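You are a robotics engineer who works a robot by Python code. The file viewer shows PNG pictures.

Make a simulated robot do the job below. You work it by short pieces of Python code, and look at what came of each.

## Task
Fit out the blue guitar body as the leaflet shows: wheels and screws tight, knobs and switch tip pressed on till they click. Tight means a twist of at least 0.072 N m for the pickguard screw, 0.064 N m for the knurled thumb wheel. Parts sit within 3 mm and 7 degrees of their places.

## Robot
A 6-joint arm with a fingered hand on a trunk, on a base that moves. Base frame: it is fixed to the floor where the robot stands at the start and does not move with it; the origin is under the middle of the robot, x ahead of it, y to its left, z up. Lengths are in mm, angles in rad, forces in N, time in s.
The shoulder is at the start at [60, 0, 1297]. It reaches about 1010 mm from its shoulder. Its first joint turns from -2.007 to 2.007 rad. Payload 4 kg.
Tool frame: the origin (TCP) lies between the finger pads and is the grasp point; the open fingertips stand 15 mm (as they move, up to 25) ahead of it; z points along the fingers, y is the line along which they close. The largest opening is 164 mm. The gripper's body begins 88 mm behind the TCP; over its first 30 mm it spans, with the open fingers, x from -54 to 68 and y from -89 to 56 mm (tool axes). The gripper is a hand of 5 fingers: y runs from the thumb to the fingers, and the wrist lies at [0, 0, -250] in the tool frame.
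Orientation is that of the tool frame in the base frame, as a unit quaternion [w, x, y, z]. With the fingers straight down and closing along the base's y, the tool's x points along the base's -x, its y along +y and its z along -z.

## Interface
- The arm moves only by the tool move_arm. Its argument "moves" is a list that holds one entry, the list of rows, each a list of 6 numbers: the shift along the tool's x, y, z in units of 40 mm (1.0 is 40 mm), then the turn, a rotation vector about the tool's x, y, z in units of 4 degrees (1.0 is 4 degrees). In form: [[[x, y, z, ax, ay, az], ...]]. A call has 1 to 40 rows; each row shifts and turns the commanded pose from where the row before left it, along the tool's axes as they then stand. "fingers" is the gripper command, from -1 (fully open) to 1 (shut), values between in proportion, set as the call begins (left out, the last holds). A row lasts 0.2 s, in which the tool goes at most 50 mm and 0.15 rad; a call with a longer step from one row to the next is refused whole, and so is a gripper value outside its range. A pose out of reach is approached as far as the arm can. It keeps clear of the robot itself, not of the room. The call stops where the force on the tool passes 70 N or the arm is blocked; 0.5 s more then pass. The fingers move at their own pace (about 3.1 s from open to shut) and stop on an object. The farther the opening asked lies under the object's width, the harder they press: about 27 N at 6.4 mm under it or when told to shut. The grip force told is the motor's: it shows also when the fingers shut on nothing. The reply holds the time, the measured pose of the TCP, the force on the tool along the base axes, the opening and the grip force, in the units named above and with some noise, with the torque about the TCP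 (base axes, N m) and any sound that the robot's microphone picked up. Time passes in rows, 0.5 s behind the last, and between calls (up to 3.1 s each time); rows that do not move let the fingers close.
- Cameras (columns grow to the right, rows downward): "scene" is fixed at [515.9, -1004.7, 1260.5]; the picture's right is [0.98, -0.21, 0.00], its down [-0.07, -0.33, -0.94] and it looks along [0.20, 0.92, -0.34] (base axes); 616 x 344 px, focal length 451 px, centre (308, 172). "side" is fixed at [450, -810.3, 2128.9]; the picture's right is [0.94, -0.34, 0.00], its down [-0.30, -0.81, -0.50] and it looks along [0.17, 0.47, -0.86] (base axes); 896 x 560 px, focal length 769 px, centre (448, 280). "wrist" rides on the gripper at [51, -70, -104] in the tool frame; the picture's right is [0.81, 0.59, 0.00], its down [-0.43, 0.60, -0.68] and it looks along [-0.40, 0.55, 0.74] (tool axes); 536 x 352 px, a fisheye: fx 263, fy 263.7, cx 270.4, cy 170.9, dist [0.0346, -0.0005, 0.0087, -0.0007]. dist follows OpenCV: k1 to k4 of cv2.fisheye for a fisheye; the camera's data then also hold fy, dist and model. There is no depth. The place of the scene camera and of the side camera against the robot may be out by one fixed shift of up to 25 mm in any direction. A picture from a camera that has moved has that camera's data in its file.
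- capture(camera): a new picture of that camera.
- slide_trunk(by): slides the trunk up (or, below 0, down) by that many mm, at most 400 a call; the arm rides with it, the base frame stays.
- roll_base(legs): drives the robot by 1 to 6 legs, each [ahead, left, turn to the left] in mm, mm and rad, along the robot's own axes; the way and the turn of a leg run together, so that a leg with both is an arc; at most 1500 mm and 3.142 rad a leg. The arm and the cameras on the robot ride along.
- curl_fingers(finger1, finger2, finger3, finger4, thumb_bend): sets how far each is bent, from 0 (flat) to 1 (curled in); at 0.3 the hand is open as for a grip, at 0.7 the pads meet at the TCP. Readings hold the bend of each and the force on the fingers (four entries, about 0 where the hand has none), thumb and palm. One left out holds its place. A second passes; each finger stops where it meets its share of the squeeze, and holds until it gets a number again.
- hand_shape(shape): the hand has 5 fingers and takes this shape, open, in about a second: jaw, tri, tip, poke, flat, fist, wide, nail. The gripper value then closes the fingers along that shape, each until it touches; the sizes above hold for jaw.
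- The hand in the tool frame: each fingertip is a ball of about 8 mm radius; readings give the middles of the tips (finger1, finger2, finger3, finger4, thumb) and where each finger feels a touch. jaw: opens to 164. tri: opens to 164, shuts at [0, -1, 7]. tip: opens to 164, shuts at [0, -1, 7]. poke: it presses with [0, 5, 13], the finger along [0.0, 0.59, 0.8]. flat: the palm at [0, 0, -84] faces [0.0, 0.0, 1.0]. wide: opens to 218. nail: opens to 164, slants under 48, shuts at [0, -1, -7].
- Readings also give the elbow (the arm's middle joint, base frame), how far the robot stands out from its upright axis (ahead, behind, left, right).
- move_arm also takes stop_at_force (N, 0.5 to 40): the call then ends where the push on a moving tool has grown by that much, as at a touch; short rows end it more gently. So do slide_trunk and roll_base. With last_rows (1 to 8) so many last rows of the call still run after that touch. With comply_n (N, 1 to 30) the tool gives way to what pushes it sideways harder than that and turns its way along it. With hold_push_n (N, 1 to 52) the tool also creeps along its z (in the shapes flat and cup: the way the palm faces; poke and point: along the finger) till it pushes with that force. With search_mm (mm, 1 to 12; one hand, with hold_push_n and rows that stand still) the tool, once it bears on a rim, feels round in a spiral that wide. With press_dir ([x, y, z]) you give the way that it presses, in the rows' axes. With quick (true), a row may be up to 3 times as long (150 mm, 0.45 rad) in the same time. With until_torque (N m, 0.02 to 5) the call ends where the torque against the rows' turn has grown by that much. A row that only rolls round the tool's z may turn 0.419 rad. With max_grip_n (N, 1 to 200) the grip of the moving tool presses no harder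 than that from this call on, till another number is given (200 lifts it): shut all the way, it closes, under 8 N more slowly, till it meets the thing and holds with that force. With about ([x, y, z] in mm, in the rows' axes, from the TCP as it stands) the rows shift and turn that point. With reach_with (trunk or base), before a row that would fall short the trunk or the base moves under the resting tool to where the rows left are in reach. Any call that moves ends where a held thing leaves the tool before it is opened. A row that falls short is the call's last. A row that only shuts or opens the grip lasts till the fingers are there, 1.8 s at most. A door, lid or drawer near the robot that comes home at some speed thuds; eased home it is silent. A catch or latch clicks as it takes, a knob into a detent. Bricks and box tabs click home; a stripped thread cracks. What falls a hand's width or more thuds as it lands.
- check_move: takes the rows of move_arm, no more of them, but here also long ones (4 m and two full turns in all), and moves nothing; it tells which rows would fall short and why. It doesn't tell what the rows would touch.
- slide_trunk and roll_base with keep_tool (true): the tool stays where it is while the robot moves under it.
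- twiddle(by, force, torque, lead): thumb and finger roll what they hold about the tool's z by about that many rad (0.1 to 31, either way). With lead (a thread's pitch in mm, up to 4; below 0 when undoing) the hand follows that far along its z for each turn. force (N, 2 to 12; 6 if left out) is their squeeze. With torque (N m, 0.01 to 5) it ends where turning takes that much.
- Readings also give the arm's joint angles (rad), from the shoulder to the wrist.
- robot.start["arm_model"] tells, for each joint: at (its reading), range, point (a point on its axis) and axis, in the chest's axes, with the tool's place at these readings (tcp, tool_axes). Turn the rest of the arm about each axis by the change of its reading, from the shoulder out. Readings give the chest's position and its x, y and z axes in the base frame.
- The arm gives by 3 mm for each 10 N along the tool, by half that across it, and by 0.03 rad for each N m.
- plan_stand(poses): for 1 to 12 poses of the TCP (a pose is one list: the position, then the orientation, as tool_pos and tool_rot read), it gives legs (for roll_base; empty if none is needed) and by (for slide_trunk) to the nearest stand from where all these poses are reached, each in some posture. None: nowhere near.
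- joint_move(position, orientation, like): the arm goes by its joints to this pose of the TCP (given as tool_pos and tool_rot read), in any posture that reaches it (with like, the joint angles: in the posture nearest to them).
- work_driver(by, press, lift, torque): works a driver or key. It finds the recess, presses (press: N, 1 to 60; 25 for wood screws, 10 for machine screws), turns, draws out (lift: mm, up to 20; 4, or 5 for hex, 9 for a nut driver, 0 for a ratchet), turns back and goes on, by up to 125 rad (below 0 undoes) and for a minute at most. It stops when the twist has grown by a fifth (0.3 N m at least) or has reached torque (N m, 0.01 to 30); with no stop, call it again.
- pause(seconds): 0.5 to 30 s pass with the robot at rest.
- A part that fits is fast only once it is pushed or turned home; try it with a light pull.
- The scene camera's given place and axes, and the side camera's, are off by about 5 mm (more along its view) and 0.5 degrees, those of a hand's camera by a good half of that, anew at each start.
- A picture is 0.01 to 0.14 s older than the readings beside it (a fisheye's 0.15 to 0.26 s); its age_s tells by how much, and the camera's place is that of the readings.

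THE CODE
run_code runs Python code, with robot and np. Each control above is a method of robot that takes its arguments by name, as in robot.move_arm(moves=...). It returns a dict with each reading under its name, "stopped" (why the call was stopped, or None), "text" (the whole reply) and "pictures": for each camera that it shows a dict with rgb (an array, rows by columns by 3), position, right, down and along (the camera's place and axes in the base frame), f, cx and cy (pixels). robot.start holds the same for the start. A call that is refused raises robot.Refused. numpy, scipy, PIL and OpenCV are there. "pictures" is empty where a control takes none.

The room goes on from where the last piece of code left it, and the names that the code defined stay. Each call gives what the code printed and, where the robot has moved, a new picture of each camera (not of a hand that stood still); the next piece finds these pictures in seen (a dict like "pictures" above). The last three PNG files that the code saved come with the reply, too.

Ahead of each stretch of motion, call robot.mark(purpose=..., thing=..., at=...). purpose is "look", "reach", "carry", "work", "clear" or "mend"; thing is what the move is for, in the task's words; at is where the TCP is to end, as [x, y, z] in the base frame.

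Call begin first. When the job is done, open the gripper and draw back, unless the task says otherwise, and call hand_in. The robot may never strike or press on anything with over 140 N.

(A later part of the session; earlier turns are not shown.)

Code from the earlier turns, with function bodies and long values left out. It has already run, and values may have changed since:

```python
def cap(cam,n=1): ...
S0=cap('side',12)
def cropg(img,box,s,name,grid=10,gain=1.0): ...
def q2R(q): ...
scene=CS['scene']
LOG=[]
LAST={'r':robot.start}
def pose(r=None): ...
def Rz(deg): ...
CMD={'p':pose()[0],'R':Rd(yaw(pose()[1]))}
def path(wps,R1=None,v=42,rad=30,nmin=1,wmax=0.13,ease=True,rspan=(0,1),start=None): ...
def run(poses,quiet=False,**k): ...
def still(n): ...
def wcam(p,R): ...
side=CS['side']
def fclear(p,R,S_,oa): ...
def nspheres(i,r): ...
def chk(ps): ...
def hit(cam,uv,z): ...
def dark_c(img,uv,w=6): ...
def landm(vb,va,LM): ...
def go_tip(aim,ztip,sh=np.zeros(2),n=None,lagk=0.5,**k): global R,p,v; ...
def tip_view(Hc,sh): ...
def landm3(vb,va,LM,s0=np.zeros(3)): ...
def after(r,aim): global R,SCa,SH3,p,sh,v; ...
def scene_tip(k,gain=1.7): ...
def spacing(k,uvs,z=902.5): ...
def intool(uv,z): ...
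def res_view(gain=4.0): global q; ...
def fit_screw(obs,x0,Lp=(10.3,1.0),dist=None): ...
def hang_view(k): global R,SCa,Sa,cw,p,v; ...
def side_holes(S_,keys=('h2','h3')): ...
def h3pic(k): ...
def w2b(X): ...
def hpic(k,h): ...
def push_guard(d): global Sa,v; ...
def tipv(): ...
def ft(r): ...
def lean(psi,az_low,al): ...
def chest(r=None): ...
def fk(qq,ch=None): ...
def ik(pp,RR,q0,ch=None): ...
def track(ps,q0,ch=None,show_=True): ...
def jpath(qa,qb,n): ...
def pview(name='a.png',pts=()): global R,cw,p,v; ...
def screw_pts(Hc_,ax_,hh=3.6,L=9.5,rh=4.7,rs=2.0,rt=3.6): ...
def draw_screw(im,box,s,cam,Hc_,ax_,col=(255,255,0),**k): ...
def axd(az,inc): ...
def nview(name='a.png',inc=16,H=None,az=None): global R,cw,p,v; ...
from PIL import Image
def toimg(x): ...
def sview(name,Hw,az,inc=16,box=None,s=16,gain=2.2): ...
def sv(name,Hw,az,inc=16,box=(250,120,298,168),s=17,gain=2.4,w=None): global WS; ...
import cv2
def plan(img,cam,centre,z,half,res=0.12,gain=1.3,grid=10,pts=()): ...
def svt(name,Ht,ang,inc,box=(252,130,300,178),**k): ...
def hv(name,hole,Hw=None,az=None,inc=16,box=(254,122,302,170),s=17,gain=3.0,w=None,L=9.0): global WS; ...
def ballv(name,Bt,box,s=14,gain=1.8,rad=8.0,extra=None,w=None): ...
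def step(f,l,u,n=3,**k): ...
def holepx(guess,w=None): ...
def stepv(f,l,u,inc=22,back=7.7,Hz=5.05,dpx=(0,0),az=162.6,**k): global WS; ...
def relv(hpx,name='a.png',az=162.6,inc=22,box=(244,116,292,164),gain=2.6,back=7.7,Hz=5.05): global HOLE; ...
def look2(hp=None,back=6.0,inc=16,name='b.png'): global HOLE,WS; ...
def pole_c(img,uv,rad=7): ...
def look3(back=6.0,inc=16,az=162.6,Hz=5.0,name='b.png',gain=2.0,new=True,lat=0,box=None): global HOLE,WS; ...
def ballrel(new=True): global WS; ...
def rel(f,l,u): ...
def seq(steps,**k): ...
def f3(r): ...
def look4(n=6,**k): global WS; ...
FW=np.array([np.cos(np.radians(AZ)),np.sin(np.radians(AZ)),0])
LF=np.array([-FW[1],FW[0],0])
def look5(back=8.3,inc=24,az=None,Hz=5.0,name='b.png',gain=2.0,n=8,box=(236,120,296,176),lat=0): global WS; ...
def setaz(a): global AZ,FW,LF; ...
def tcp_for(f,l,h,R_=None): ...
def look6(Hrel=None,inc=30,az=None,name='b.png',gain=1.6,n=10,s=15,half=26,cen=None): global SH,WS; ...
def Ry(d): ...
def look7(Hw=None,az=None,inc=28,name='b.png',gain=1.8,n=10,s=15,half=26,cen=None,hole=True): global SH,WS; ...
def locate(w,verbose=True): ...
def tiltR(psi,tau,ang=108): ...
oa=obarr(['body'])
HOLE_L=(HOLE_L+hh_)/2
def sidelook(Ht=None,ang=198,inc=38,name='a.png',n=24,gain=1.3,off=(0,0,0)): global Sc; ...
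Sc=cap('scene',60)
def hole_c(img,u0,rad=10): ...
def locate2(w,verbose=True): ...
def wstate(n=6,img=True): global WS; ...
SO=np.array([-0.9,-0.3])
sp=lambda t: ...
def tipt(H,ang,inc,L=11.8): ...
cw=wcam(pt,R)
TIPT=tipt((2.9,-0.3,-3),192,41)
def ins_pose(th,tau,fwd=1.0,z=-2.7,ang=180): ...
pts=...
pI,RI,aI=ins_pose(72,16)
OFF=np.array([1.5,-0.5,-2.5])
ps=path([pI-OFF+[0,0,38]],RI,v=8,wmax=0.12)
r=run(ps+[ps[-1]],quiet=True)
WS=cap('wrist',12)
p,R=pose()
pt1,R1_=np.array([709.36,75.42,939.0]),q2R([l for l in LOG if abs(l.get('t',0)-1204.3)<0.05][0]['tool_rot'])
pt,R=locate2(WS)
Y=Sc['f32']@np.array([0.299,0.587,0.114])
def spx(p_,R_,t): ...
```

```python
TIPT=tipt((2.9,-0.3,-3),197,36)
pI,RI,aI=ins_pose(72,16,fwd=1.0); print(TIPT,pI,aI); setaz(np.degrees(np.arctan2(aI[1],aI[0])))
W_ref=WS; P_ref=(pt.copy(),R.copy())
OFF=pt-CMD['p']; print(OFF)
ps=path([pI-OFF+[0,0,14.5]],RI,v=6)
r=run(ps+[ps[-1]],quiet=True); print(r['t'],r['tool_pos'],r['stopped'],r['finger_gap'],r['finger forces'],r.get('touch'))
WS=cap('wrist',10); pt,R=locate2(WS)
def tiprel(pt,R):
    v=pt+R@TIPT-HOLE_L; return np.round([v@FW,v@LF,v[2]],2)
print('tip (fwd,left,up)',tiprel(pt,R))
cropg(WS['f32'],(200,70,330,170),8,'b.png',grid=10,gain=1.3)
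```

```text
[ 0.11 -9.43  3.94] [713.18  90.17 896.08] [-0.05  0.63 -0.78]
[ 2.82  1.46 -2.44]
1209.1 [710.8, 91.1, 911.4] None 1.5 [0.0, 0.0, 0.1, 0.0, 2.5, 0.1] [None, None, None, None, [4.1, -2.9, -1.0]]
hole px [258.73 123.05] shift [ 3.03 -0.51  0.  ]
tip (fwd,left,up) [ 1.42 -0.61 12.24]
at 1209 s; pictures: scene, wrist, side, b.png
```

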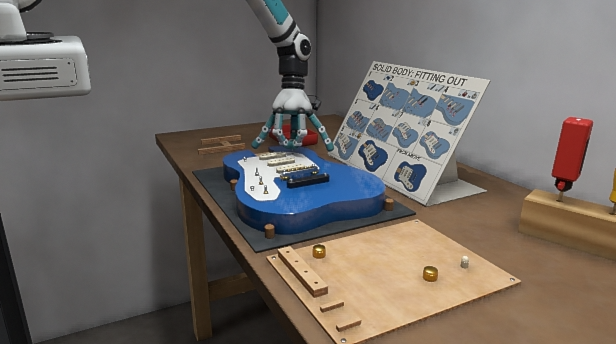

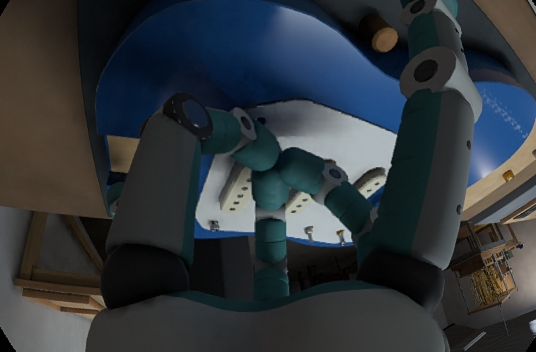

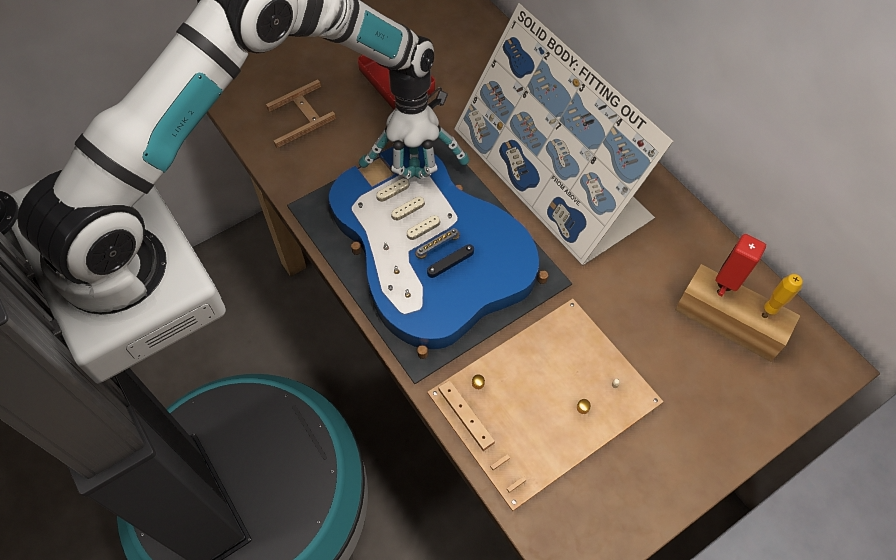

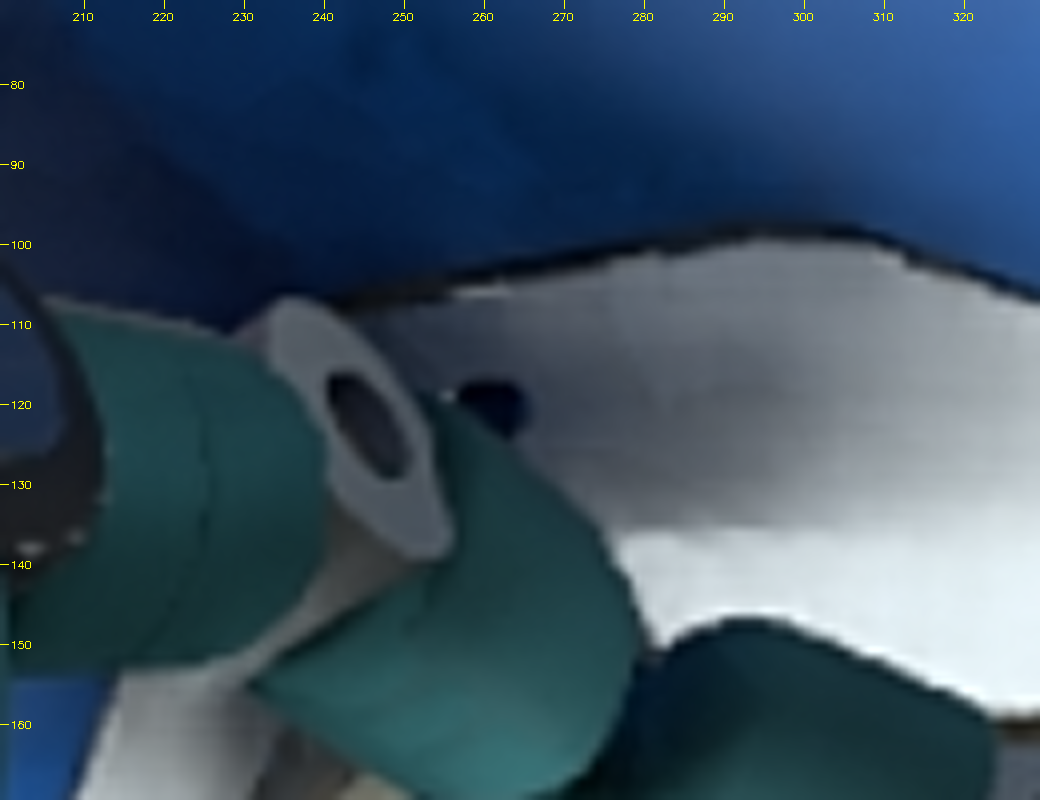

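```python
import inspect
sidelook(None,name='a.png',n=30,off=(2.2,-0.6,-0.4))
WS=cap('wrist',12)
box=(240,100,320,180)
cropg(WS['f32'],box,12,'b.png',grid=5,gain=1.6)
Image.fromarray(cv2.resize(np.clip(WS['f32']*1.3,0,255).astype(np.uint8),None,fx=2,fy=2,interpolation=cv2.INTER_CUBIC)).save('c.png')
```

```text
at 1209 s; pictures: a.png, b.png, c.png
```

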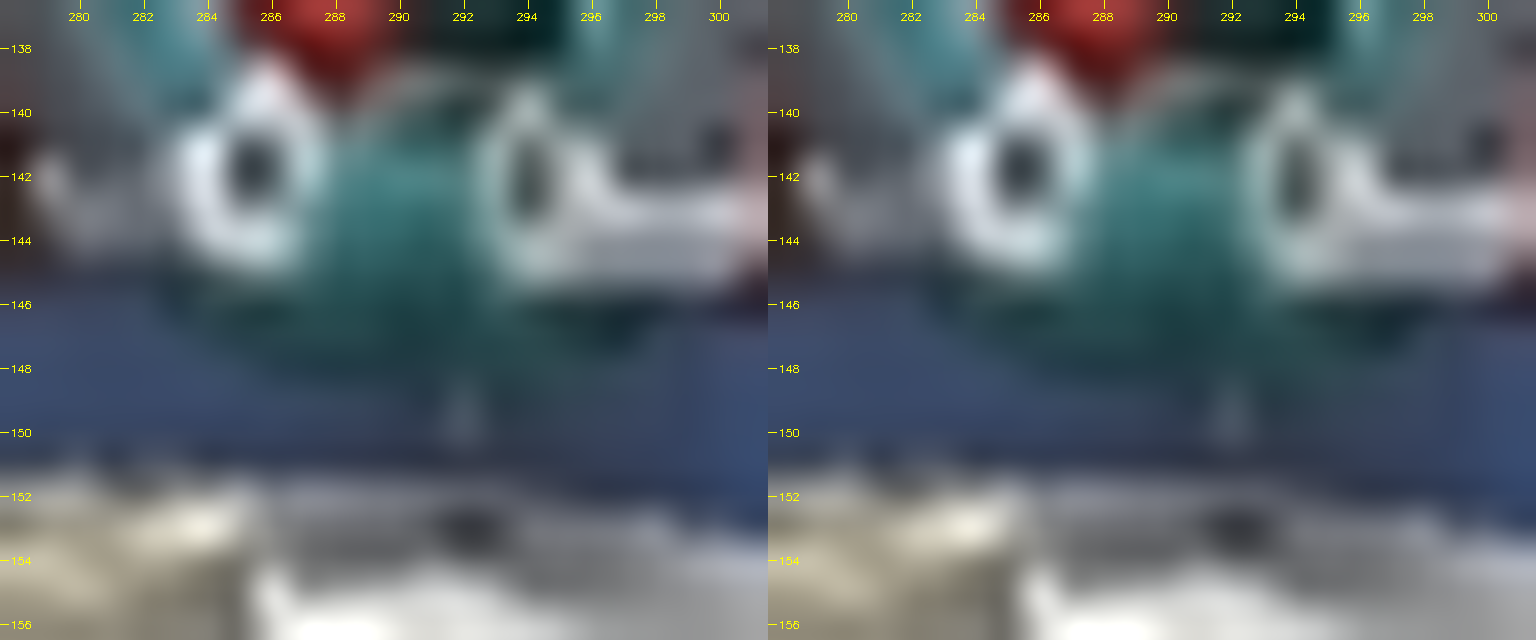

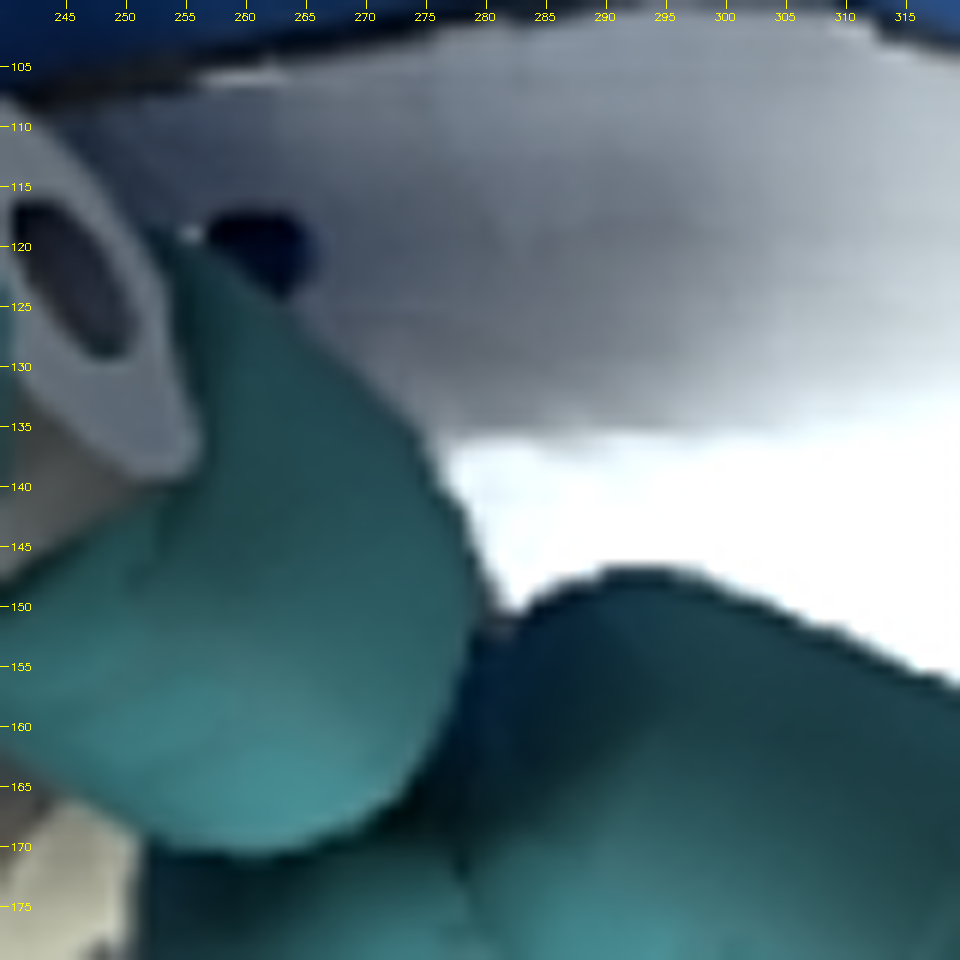

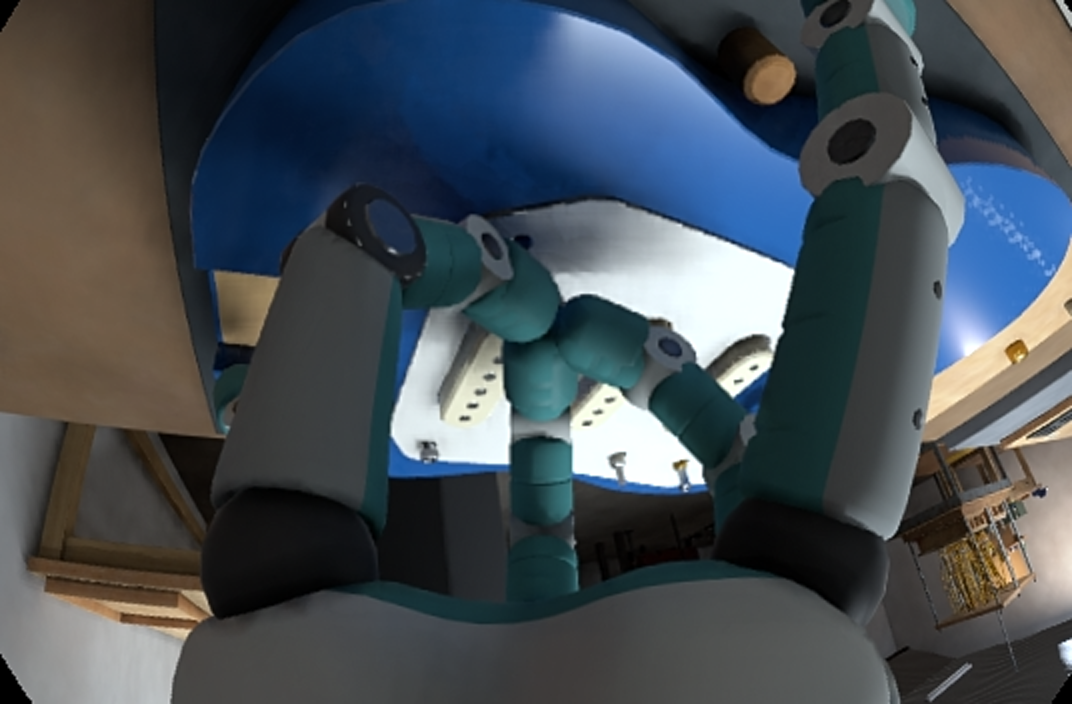

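```python
Sc=cap('scene',60)
f=Sc['f32']
np.set_printoptions(linewidth=200)
print('cols',list(range(287,298)))
for ch in (0,2):
    print('ch',ch)
    for y in range(144,156): print(y,np.round(f[y,287:298,ch]).astype(int))
cropg(f,(282,142,302,158),48,'a.png',grid=2,gain=2.2)
p,R=pose(); pt=p+[2.2,-0.6,-0.4]
print('old tip px',spx(pt,R,TIPT),'hole',np.asarray(scene.proj(HOLE_L[None]))[0,:2]+SO)
for nm,t in [('head',(2.9,-0.3,-3)),('touch',(4.1,-2.9,-1)),('f3 bottom',(-4.7,6.7,0)),('f2 bottom',(5.7,7.7,1)),('th',(0,-6.9,0.7))]: print(nm,spx(pt,R,t))
print(R)
```

```text
cols [287, 288, 289, 290, 291, 292, 293, 294, 295, 296, 297]
ch 0
144 [ 89  49  42  38  34  52  93 121 127 113 110]
145 [ 60  37  35  31  31  35  66 108 108  93  91]
146 [34 30 28 23 26 27 45 44 37 36 31]
147 [31 30 28 23 24 28 31 34 29 24 22]
148 [29 26 27 26 29 33 31 33 36 37 40]
149 [42 41 40 35 33 49 32 33 38 40 42]
150 [41 41 41 38 42 55 40 38 40 42 43]
151 [47 46 43 41 39 42 41 39 39 40 41]
152 [101  97  89  85  78  69  68  60  52  43  42]
153 [91 85 81 79 65 44 54 82 86 86 90]
154 [89 82 80 83 98 80 76 80 85 84 93]
155 [124 129 138 144 158 154 132  97  91  92  97]
ch 2
144 [118  88  84  79  74  87 118 134 134 122 121]
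145 [ 90  73  72  67  66  68  94 125 121 105 105]
146 [64 62 60 55 58 58 74 67 56 54 50]
147 [60 60 57 51 52 57 60 61 54 48 46]
148 [58 55 55 53 55 59 57 59 62 62 67]
149 [73 70 67 61 57 72 55 57 63 66 70]
150 [70 69 66 62 64 75 60 60 64 68 71]
151 [69 66 62 59 56 58 58 58 60 64 67]
152 [111 107 100  96  88  80  80  74  67  61  62]
153 [ 94  89  86  84  71  50  61  90  94  96 100]
154 [ 90  84  82  85 101  83  80  84  89  88  97]
155 [123 129 138 144 159 155 133 100  93  95  99]
old tip px [291.34 148.38] hole [291.61 153.02]
head [292.07 145.77]
touch [292.63 146.55]
f3 bottom [288.77 146.88]
f2 bottom [292.75 147.41]
th [291.22 147.14]
[[ 0.95 -0.29 -0.09]
 [-0.3  -0.92 -0.26]
 [-0.    0.27 -0.96]]
at 1209 s; pictures: a.png
```

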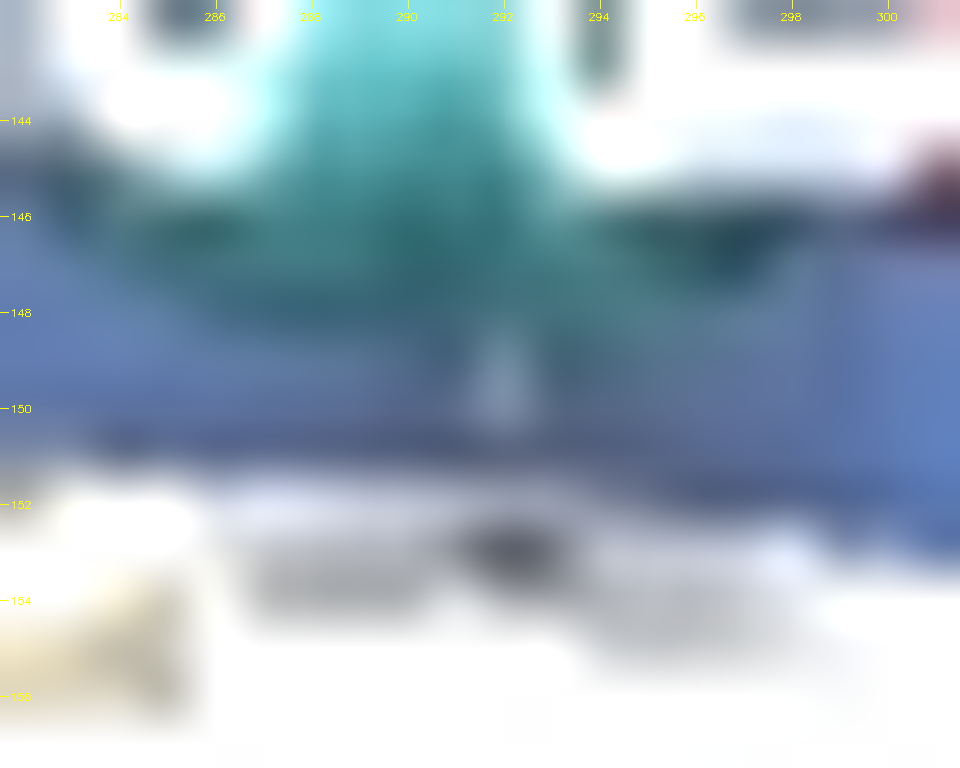

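```python
p,R=pose(); cw=wcam(p+[0,0,-0.4],R)
d=HOLE_L-hit(cw,np.array([260.3,120.5]),892.4); print('shift by hole',d)
pt=p+[0,0,-0.4]+d; cw=wcam(pt,R)
SO2=np.array([292.1,152.9])-np.asarray(scene.proj(HOLE_L[None]))[0,:2]; print('SO2',SO2,SO)
for z in (897,898,899,900,901,902,903,904):
    T=hit(scene,np.array([292.0,150.2])-SO2,z); t=R.T@(T-pt)
    print(z,np.round(T,1),'tool',np.round(t,1),'wrist px',np.round(np.asarray(cw.proj(T[None]))[0,:2],1),'dist to (3,-1,-1.5)',np.round(np.linalg.norm(t-[3,-1,-1.5]),1))
for zt in (-4,-2,0,2):
    # ray of speck
    a=hit(cw,np.array([281.,151.]),905); c0=pt+R@np.array([51,-70,-104.]); dd=R.T@(a-c0); s=(zt+104)/dd[2]; print(zt,np.round(np.array([51,-70,-104.])+s*dd,1))
print([ (l['t'],l['finger_gap'],l['finger forces'][:5],l.get('touch')) for l in LOG[-5:]])
```

```text
shift by hole [ 1.01 -0.88  0.  ]
SO2 [-0.41 -0.42] [-0.9 -0.3]
897 [717.2 105.5 897. ] tool [  0.6 -19.5   9. ] wrist px [249.4 119.2] dist to (3,-1,-1.5) 21.4
898 [716.7 102.3 898. ] tool [  1.  -16.1   8.9] wrist px [254.  123.3] dist to (3,-1,-1.5) 18.5
899 [716.1  99.1 899. ] tool [  1.4 -12.7   8.9] wrist px [258.6 127.3] dist to (3,-1,-1.5) 15.7
900 [715.5  96.  900. ] tool [ 1.8 -9.3  8.8] wrist px [263.  131.3] dist to (3,-1,-1.5) 13.3
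901 [714.9  92.8 901. ] tool [ 2.2 -6.   8.7] wrist px [267.4 135.2] dist to (3,-1,-1.5) 11.4
902 [714.3  89.6 902. ] tool [ 2.6 -2.6  8.6] wrist px [271.7 139. ] dist to (3,-1,-1.5) 10.2
903 [713.7  86.4 903. ] tool [3.  0.8 8.5] wrist px [275.9 142.8] dist to (3,-1,-1.5) 10.2
904 [713.1  83.2 904. ] tool [3.4 4.2 8.4] wrist px [280.  146.5] dist to (3,-1,-1.5) 11.2
-4 [ 7.5 -1.4 -4. ]
-2 [ 6.6 -0.  -2. ]
0 [5.7 1.3 0. ]
2 [4.9 2.7 2. ]
[(1201.5, 4.8, [0.1, 2.8, 0.1, 0.0, 1.9], [None, [4.0, 2.7, -2.7], None, None, [1.5, -3.3, -5.3]]), (1202.5, 4.8, [0.0, 2.8, 0.0, 0.0, 1.9], [None, [3.9, 2.6, -2.9], None, None, [1.4, -4.1, -5.5]]), (1204.3, 4.8, [0.0, 2.9, 0.1, 0.0, 2.0], [None, [4.1, 2.8, -3.4], None, None, [1.7, -3.7, -4.8]]), (1207.0, 4.8, [0.1, 2.8, 0.1, 0.0, 1.9], [None, [4.2, 2.9, -2.4], None, None, [0.8, -3.6, -4.7]]), (1209.1, 1.5, [0.0, 0.0, 0.1, 0.0, 2.5], [None, None, None, None, [4.1, -2.9, -1.0]])]
at 1209 s; pictures: none, as the robot has not moved
```

```python
P_a,R_a=pt.copy(),R.copy(); Sc_a=Sc; W_a=WS; CMD_a=(CMD['p'].copy(),CMD['R'].copy())
print(CMD['p'])
R2=Rz(75)@CMD['R']
tgt=np.array([CMD['p'][0],CMD['p'][1],935.0])
ps=path([tgt],R2,v=3,wmax=0.075,rspan=(0.3,1))
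print(len(ps)); print(chk(ps))
```

```text
[710.36  88.71 913.02]
28
every row is in reach
fingertips at the last pose, as now bent (base frame): [[738.0, 190.0, 923.0], [719.0, 93.0, 941.0], [711.0, 84.0, 942.0], [631.0, 23.0, 923.0], [702.0, 96.0, 938.0]]
None
at 1209 s; pictures: scene, wrist, side
```

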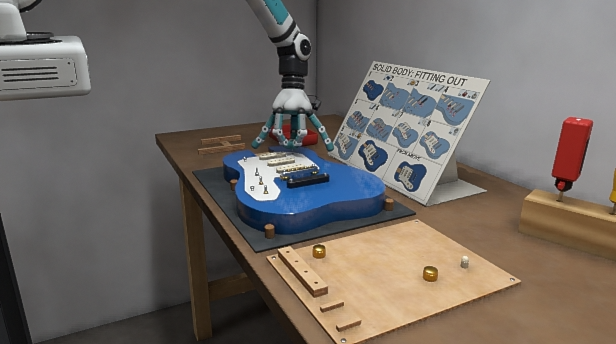

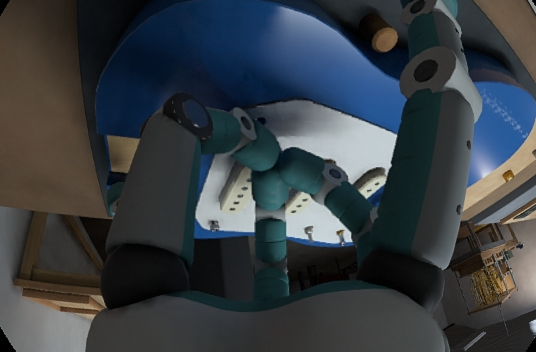

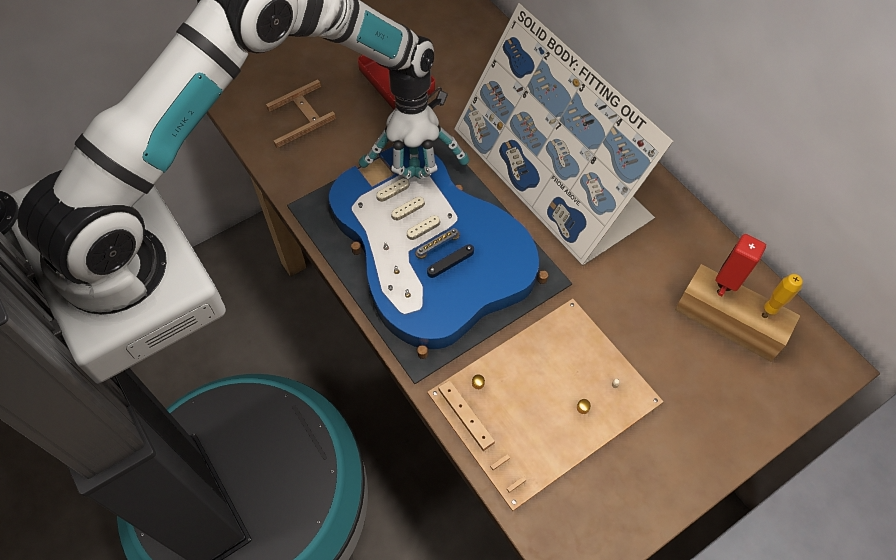

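```python
Sd=cap('side',20)
u=np.asarray(side.proj(np.array([HOLE_L,[714.9,92.8,901]]))); print(u)
cropg(Sd['f32'],(int(u[0,0])-20,int(u[0,1])-18,int(u[0,0])+20,int(u[0,1])+14),24,'a.png',grid=4,gain=1.4)
```

```text
[[416.09 174.93]
 [416.14 173.86]]
at 1209 s; pictures: a.png
```

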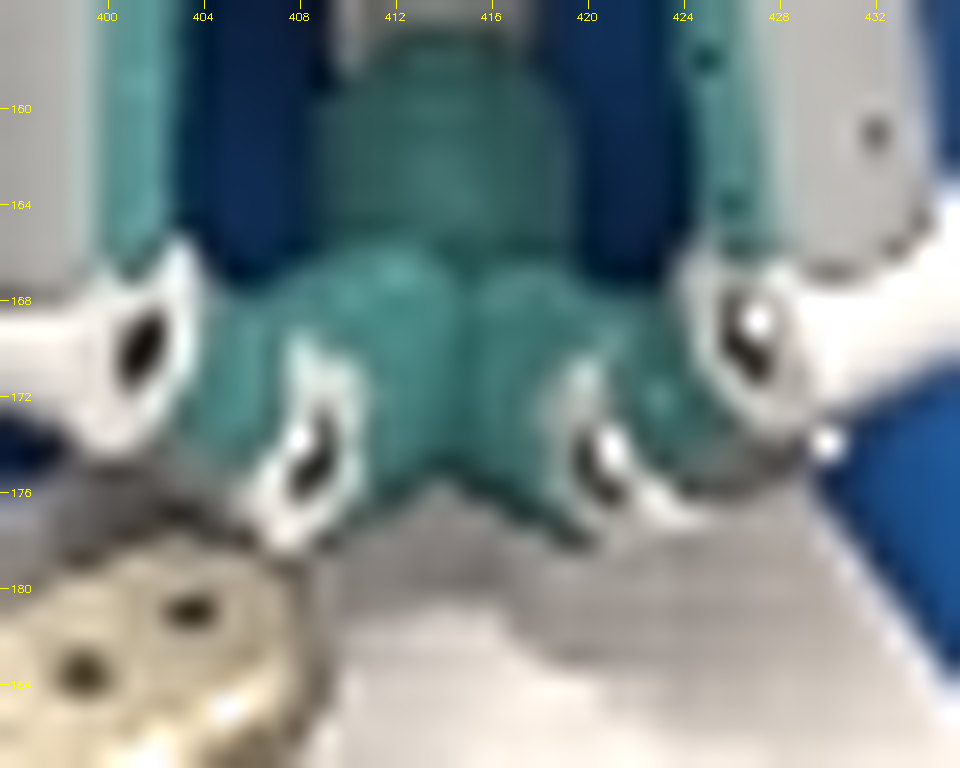

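```python
robot.mark(purpose='mend',thing='pickguard screw (shifted in the pinch)',at=[710,89,935])
r=run(ps+still(2),quiet=True)
print(r['t'],r['tool_pos'],r['finger_gap'],r['finger forces'],r['touch'],r['fingertips'],r['stopped'],[l for l in r['text'].split('\n') if 'sound' in l or 'hear' in l])
Sc=cap('scene',50); WS=cap('wrist',10)
pt,R=locate2(WS)
u=spx(pt,R,(2.2,-6,8.7)); print(u)
cropg(Sc['f32'],(int(u[0])-12,int(u[1])-10,int(u[0])+12,int(u[1])+8),40,'a.png',grid=2,gain=1.6)
cropg(WS['f32'],(220,70,330,180),8,'b.png',grid=10,gain=1.4)
```

```text
Traceback (most recent call last):
  File "code595", line 2, in <module>
    r=run(ps+still(2),quiet=True)
  File "code12", line 29, in run
    r=robot.move_arm(moves=[rows],**k); rec(r,quiet=quiet)
Refused: row 29 steps farther than a row can; nothing moved
at 1209 s; pictures: scene, wrist, side
```

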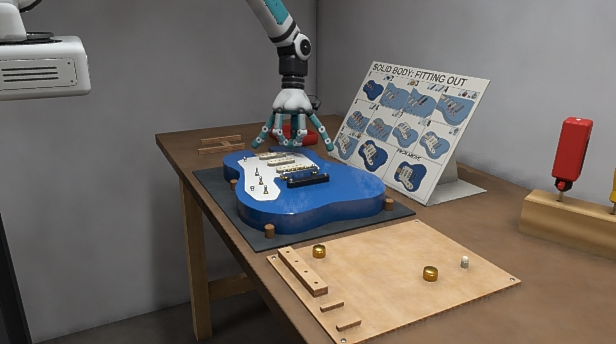

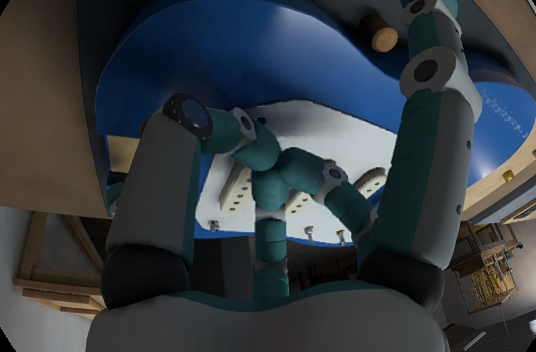

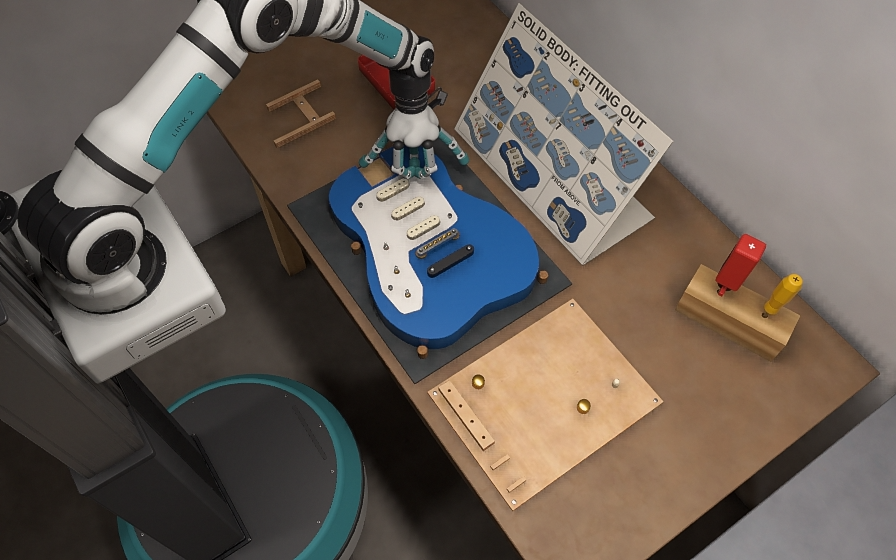

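```python
r=run(ps+[ps[-1]]*2,quiet=True)
print(r['t'],r['tool_pos'],r['finger_gap'],r['finger forces'],r['touch'],r['fingertips'],r['stopped'],[l for l in r['text'].split('\n') if 'sound' in l or 'hear' in l])
Sc=cap('scene',50); WS=cap('wrist',10)
pt,R=locate2(WS)
u=spx(pt,R,(2.2,-6,8.7)); print(u)
cropg(Sc['f32'],(int(u[0])-12,int(u[1])-10,int(u[0])+12,int(u[1])+8),40,'a.png',grid=2,gain=1.6)
cropg(WS['f32'],(220,70,330,180),8,'b.png',grid=10,gain=1.4)
```

```text
1215.3 [711.1, 91.0, 932.1] 0.5 [0.1, 0.0, 0.0, 0.1, 4.4, 0.0] [None, None, None, None, [2.0, -3.0, -2.7]] [[98.7, -32.2, 0.1], [6.4, 6.2, -7.4], [-5.2, 5.0, -8.3], [-99.6, -31.6, 0.3], [-0.4, -7.0, -8.2]] None []
hole px [270.22  98.6 ] shift [ 0.61 -0.94  0.  ]
[289.51 142.62]
at 1215 s; pictures: scene, wrist, side, a.png, b.png
```

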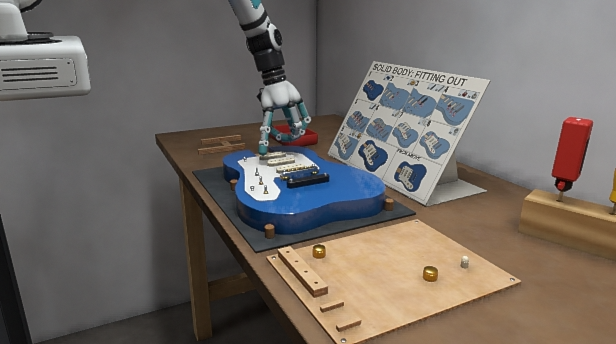

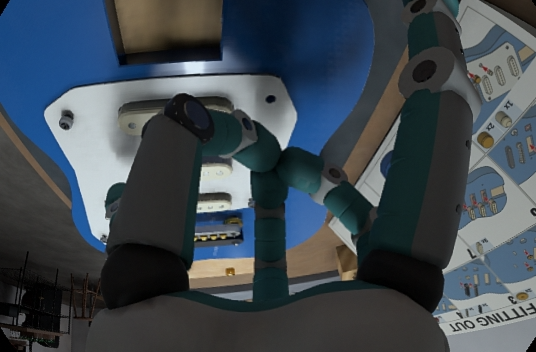

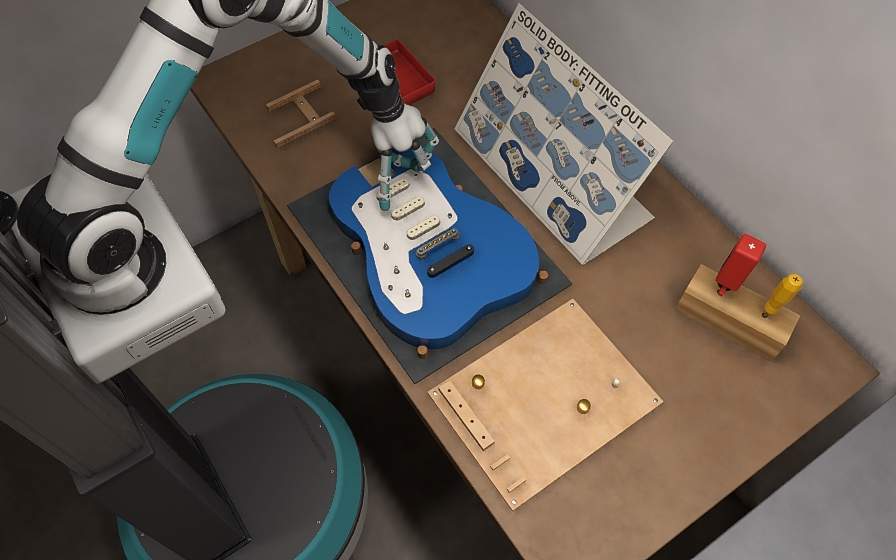

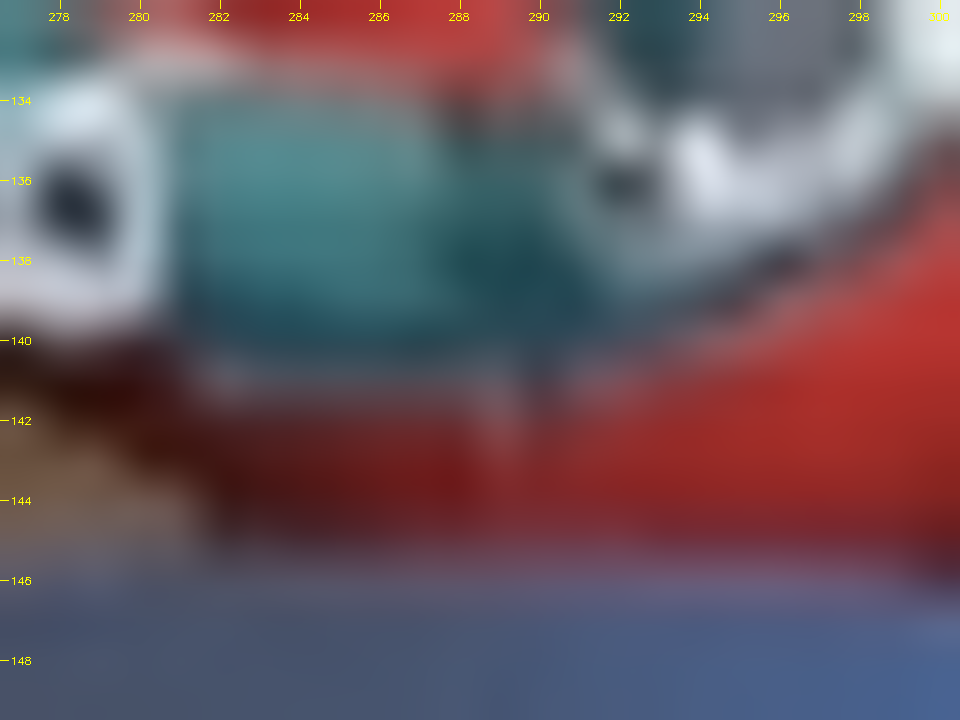

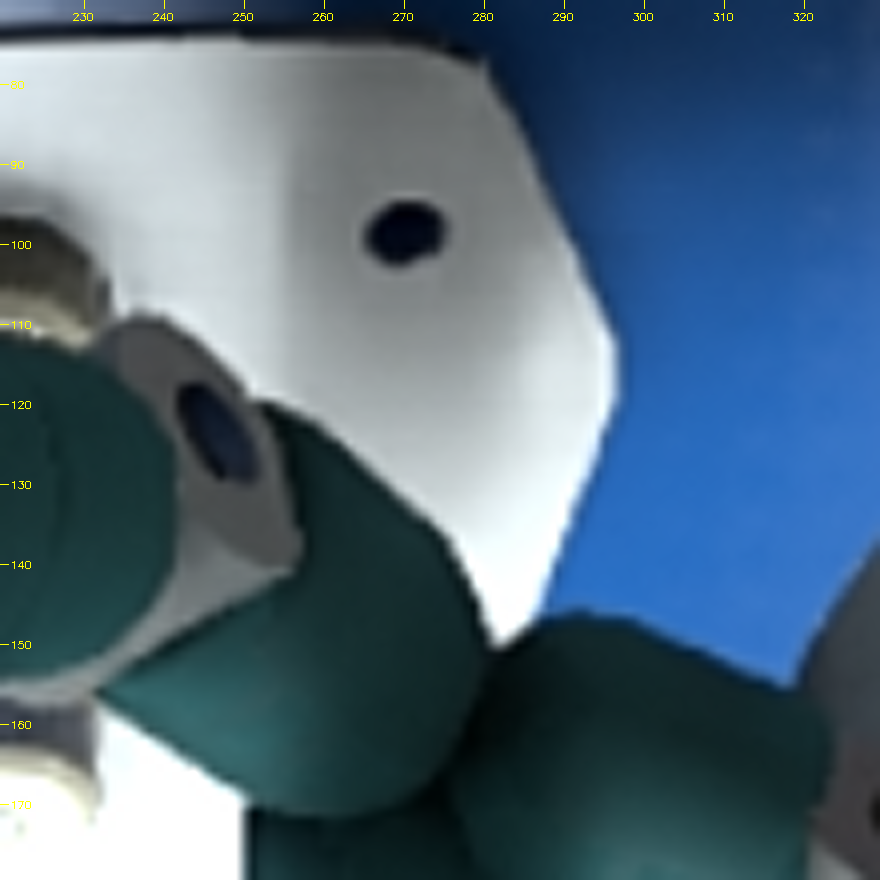

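```python
Sc_b=Sc=cap('scene',80); P_b,R_b=pt.copy(),R.copy(); W_b=WS
f=Sc['f32']; Y=lambda im:im@np.array([.299,.587,.114])
print('   ',np.arange(284,297))
for nm,im in [('R',f[...,0]),('G',f[...,1]),('Y',Y(f)),('Y0',Y(np.asarray(S0['f32'] if isinstance(S0,dict) and 'f32' in S0 else S0['rgb'],float)))]:
    print(nm)
    for y in range(138,147): print(y,np.round(im[y,284:297]).astype(int))
g=Y(f)[134:150,280:300]
im=cv2.resize(np.clip((g-25)*4.5,0,255).astype(np.float32),None,fx=48,fy=48,interpolation=cv2.INTER_CUBIC)
Image.fromarray(np.clip(im,0,255).astype(np.uint8)).save('a.png')
```

```text
[284 285 286 287 288 289 290 291 292 293 294 295 296]
R
138 [38 40 38 34 22 21 22 37 59 71 73 62 47]
139 [27 33 35 34 28 23 24 25 42 46 47 53 81]
140 [ 26  27  27  26  29  33  31  38  46  57  74  89 101]
141 [ 47  48  48  49  54  58  46  64  75  78  85  93 100]
142 [ 50  55  60  63  65  77  65  75  86  90  94  99 102]
143 [52 59 65 69 70 81 77 84 89 92 94 96 98]
144 [47 52 60 65 67 76 77 80 81 82 84 86 87]
145 [45 48 54 60 63 68 70 71 72 69 70 71 72]
146 [53 54 56 59 60 60 62 62 63 65 66 67 68]
G
138 [72 73 70 64 49 47 45 57 75 83 82 67 45]
139 [57 64 65 62 53 46 46 45 58 58 51 45 57]
140 [46 48 48 45 46 48 44 48 49 50 55 54 49]
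141 [47 48 47 46 50 54 40 50 50 41 38 34 31]
142 [27 29 31 31 33 47 34 35 35 30 29 29 29]
143 [18 19 20 20 20 32 26 28 27 26 26 27 27]
144 [16 17 19 20 19 25 26 26 25 24 25 26 25]
145 [28 28 29 32 32 36 36 36 36 32 31 31 31]
146 [50 50 50 51 51 51 53 53 54 55 55 56 56]
Y
138 [62 64 61 55 41 40 39 52 71 80 80 66 46]
139 [49 55 57 54 46 40 40 40 54 55 51 48 65]
140 [41 43 43 40 42 44 41 46 49 53 61 65 64]
141 [48 49 48 48 52 56 42 55 58 53 52 52 52]
142 [34 37 40 41 43 56 44 47 50 48 48 50 51]
143 [28 31 34 34 35 47 41 45 46 45 46 48 48]
144 [25 28 31 33 33 41 41 42 42 41 43 44 44]
145 [34 34 37 41 42 46 47 47 48 44 44 44 44]
146 [52 53 53 55 55 55 57 58 58 60 61 61 61]
Y0
138 [165 166 166 165 166 166 166 166 166 166 166 166 171]
139 [166 165 166 166 165 166 167 167 167 166 166 166 170]
140 [165 165 166 167 167 166 166 166 166 167 166 167 170]
141 [166 166 167 167 166 166 166 166 167 166 168 167 171]
142 [167 166 166 167 166 167 167 167 167 167 167 167 169]
143 [166 166 167 167 167 168 167 167 167 168 167 168 168]
144 [167 167 168 167 167 167 167 167 168 168 168 168 168]
145 [168 170 170 170 169 167 168 168 168 168 168 169 169]
146 [177 196 176 188 179 171 168 168 168 168 169 169 169]
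at 1215 s; pictures: a.png
```

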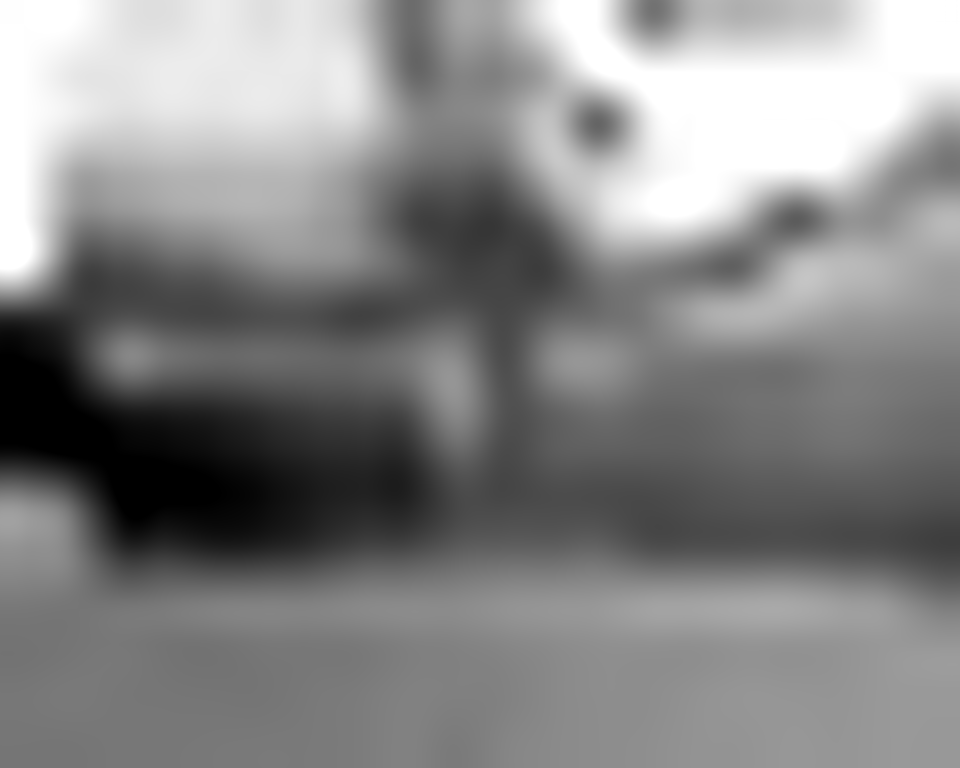

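```python
print('   ',np.arange(287,298))
for y in range(150,157): print(y,np.round(Y(f)[y,287:298]).astype(int))
print('A')
for y in range(150,157): print(y,np.round(Y(Sc_a['f32'])[y,287:298]).astype(int))
cropg(f,(280,134,304,160),36,'a.png',grid=2,gain=1.3)
for so in (SO,SO2):
    c0=np.array([515.9,-1004.7,1260.5])
    for z in (920,921,922,923):
        T=hit(scene,np.array([289.5,143.0])-so,z); print(so,z,np.round(T,1),np.round(R_b.T@(T-P_b),1))
print(P_b)
```

```text
[287 288 289 290 291 292 293 294 295 296 297]
150 [50 52 52 52 52 53 54 52 53 54 58]
151 [52 53 54 53 55 55 55 46 47 49 55]
152 [102 104 107 110 114 106 109  87  75  60  59]
153 [ 95  95  98  98 103 109 130 126 131 133 133]
154 [122 116 111 106 131 115 115 120 126 133 138]
155 [187 191 192 183 202 199 174 138 132 141 152]
156 [190 192 194 193 191 192 180 157 157 160 163]
A
150 [50 50 49 46 49 62 47 46 48 50 51]
151 [53 51 49 46 44 47 46 45 46 47 48]
152 [104 100  92  88  81  72  71  64  56  48  48]
153 [92 86 83 81 67 45 56 84 88 89 93]
154 [90 83 81 84 99 81 77 81 86 86 94]
155 [124 130 138 145 159 155 132  98  92  93  98]
156 [192 196 195 176 168 176 168 158 143 123 117]
[-0.9 -0.3] 920 [710.4  96.1 920. ] [ 4.4 -7.4 10.1]
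[-0.9 -0.3] 921 [709.8  92.7 921. ] [ 1.2 -5.8  9.5]
[-0.9 -0.3] 922 [709.2  89.4 922. ] [-2.  -4.3  8.9]
[-0.9 -0.3] 923 [708.6  86.  923. ] [-5.2 -2.7  8.3]
[-0.41 -0.42] 920 [709.   95.3 920. ] [ 2.9 -8.1  9.9]
[-0.41 -0.42] 921 [708.4  91.9 921. ] [-0.3 -6.5  9.3]
[-0.41 -0.42] 922 [707.8  88.5 922. ] [-3.5 -5.   8.7]
[-0.41 -0.42] 923 [707.2  85.1 923. ] [-6.6 -3.4  8.1]
[711.71  90.06 931.7 ]
at 1215 s; pictures: a.png
```

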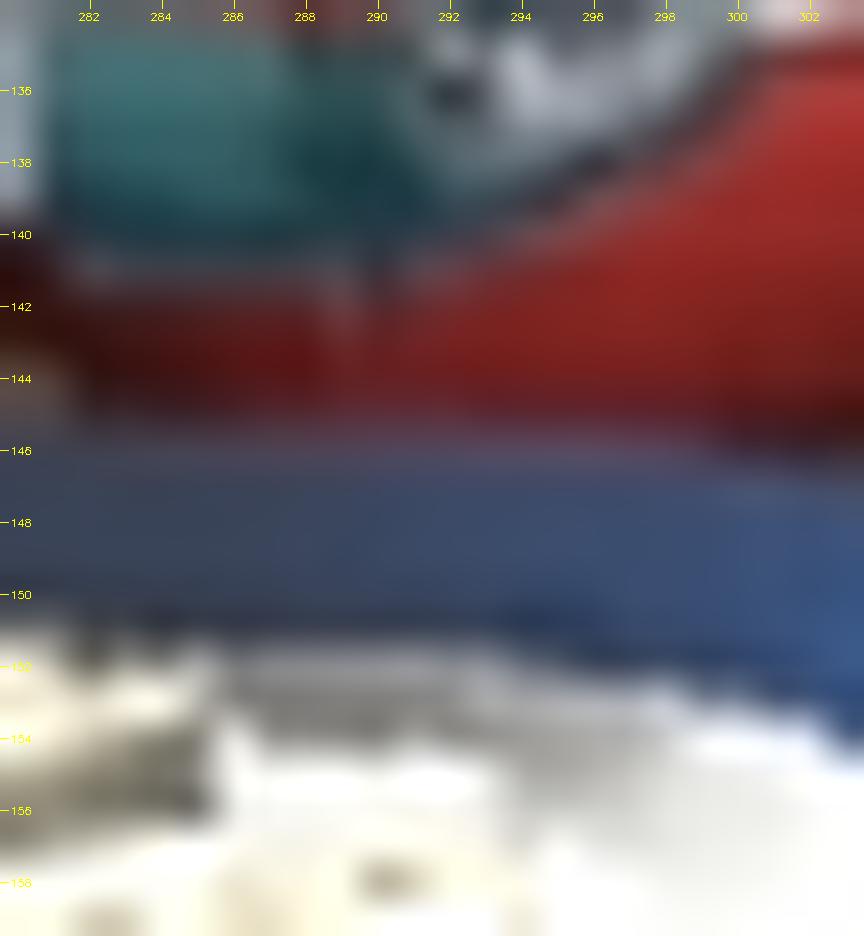

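```python
robot.mark(purpose='carry',thing='pickguard screw',at=[714,94,900])
tgt=np.array([712.3,92.2,932.0])
ps=path([tgt],CMD_a[1],v=3,wmax=0.075)
r=run(ps+[ps[-1]]*2,quiet=True)
def rep(r): print(r['t'],r['tool_pos'],'gap',r['finger_gap'],'ff',r['finger forces'],'touch',r.get('touch'),'F',r['wrist_force'],r['stopped'],[l for l in r['text'].split('\n') if 'sound' in l or 'hear' in l])
rep(r); print(r['fingertips'])
Sc=cap('scene',80); WS=cap('wrist',10)
pt,R=locate2(WS); print(pt)
u=spx(pt,R,(1,-6,9.3)); print(u)
def nums(f,u,w=6,h=4):
    x,y=int(round(u[0])),int(round(u[1])); print('   ',np.arange(x-w,x+w+1))
    for nm,im in [('R',f[...,0]),('G',f[...,1])]:
        print(nm)
        for yy in range(y-h,y+h): print(yy,np.round(im[yy,x-w:x+w+1]).astype(int))
nums(Sc['f32'],u)
cropg(Sc['f32'],(int(u[0])-12,int(u[1])-8,int(u[0])+12,int(u[1])+14),40,'a.png',grid=2,gain=1.8)
cropg(WS['f32'],(220,70,330,180),8,'b.png',grid=10,gain=1.4)
```

```text
1219.8 [711.6, 93.2, 928.6] gap 0.5 ff [0.0, 0.0, 0.0, 0.0, 4.1, 0.0] touch [None, None, None, None, [2.0, -2.8, -1.8]] F [-1.1, -0.4, 0.0] None []
[[98.7, -32.2, 0.1], [6.4, 6.2, -7.4], [-5.2, 5.0, -8.3], [-99.6, -31.6, 0.3], [-0.4, -7.0, -8.2]]
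hole px [259.1  101.87] shift [ 0.36 -0.76  0.  ]
[711.96  92.44 928.2 ]
[290.87 143.93]
    [285 286 287 288 289 290 291 292 293 294 295 296 297]
R
140 [38 33 29 27 27 27 30 29 35 37 34 36 46]
141 [45 54 48 42 41 42 46 44 46 52 62 67 82]
142 [44 45 43 48 52 45 44 63 60 66 73 68 74]
143 [46 46 44 47 52 49 51 71 54 61 69 72 75]
144 [40 43 43 45 50 49 49 51 50 61 66 70 70]
145 [42 44 46 48 50 50 50 50 49 55 58 60 60]
146 [55 55 55 55 55 55 54 55 57 60 62 63 62]
147 [48 47 46 46 46 46 46 46 47 48 48 49 49]
G
140 [43 47 48 49 48 48 52 53 59 58 49 41 38]
141 [34 51 51 47 46 49 56 58 60 61 61 54 56]
142 [17 23 24 31 35 30 34 59 55 52 48 32 29]
143 [14 13 11 14 19 18 26 50 29 26 25 23 22]
144 [13 14 13 13 17 17 19 22 16 21 20 21 21]
145 [29 29 28 29 29 29 29 28 24 26 26 27 26]
146 [57 54 53 52 50 49 48 49 49 51 52 52 52]
147 [58 55 52 51 50 49 49 49 50 51 52 54 55]
at 1220 s; pictures: scene, wrist, side, a.png, b.png
```

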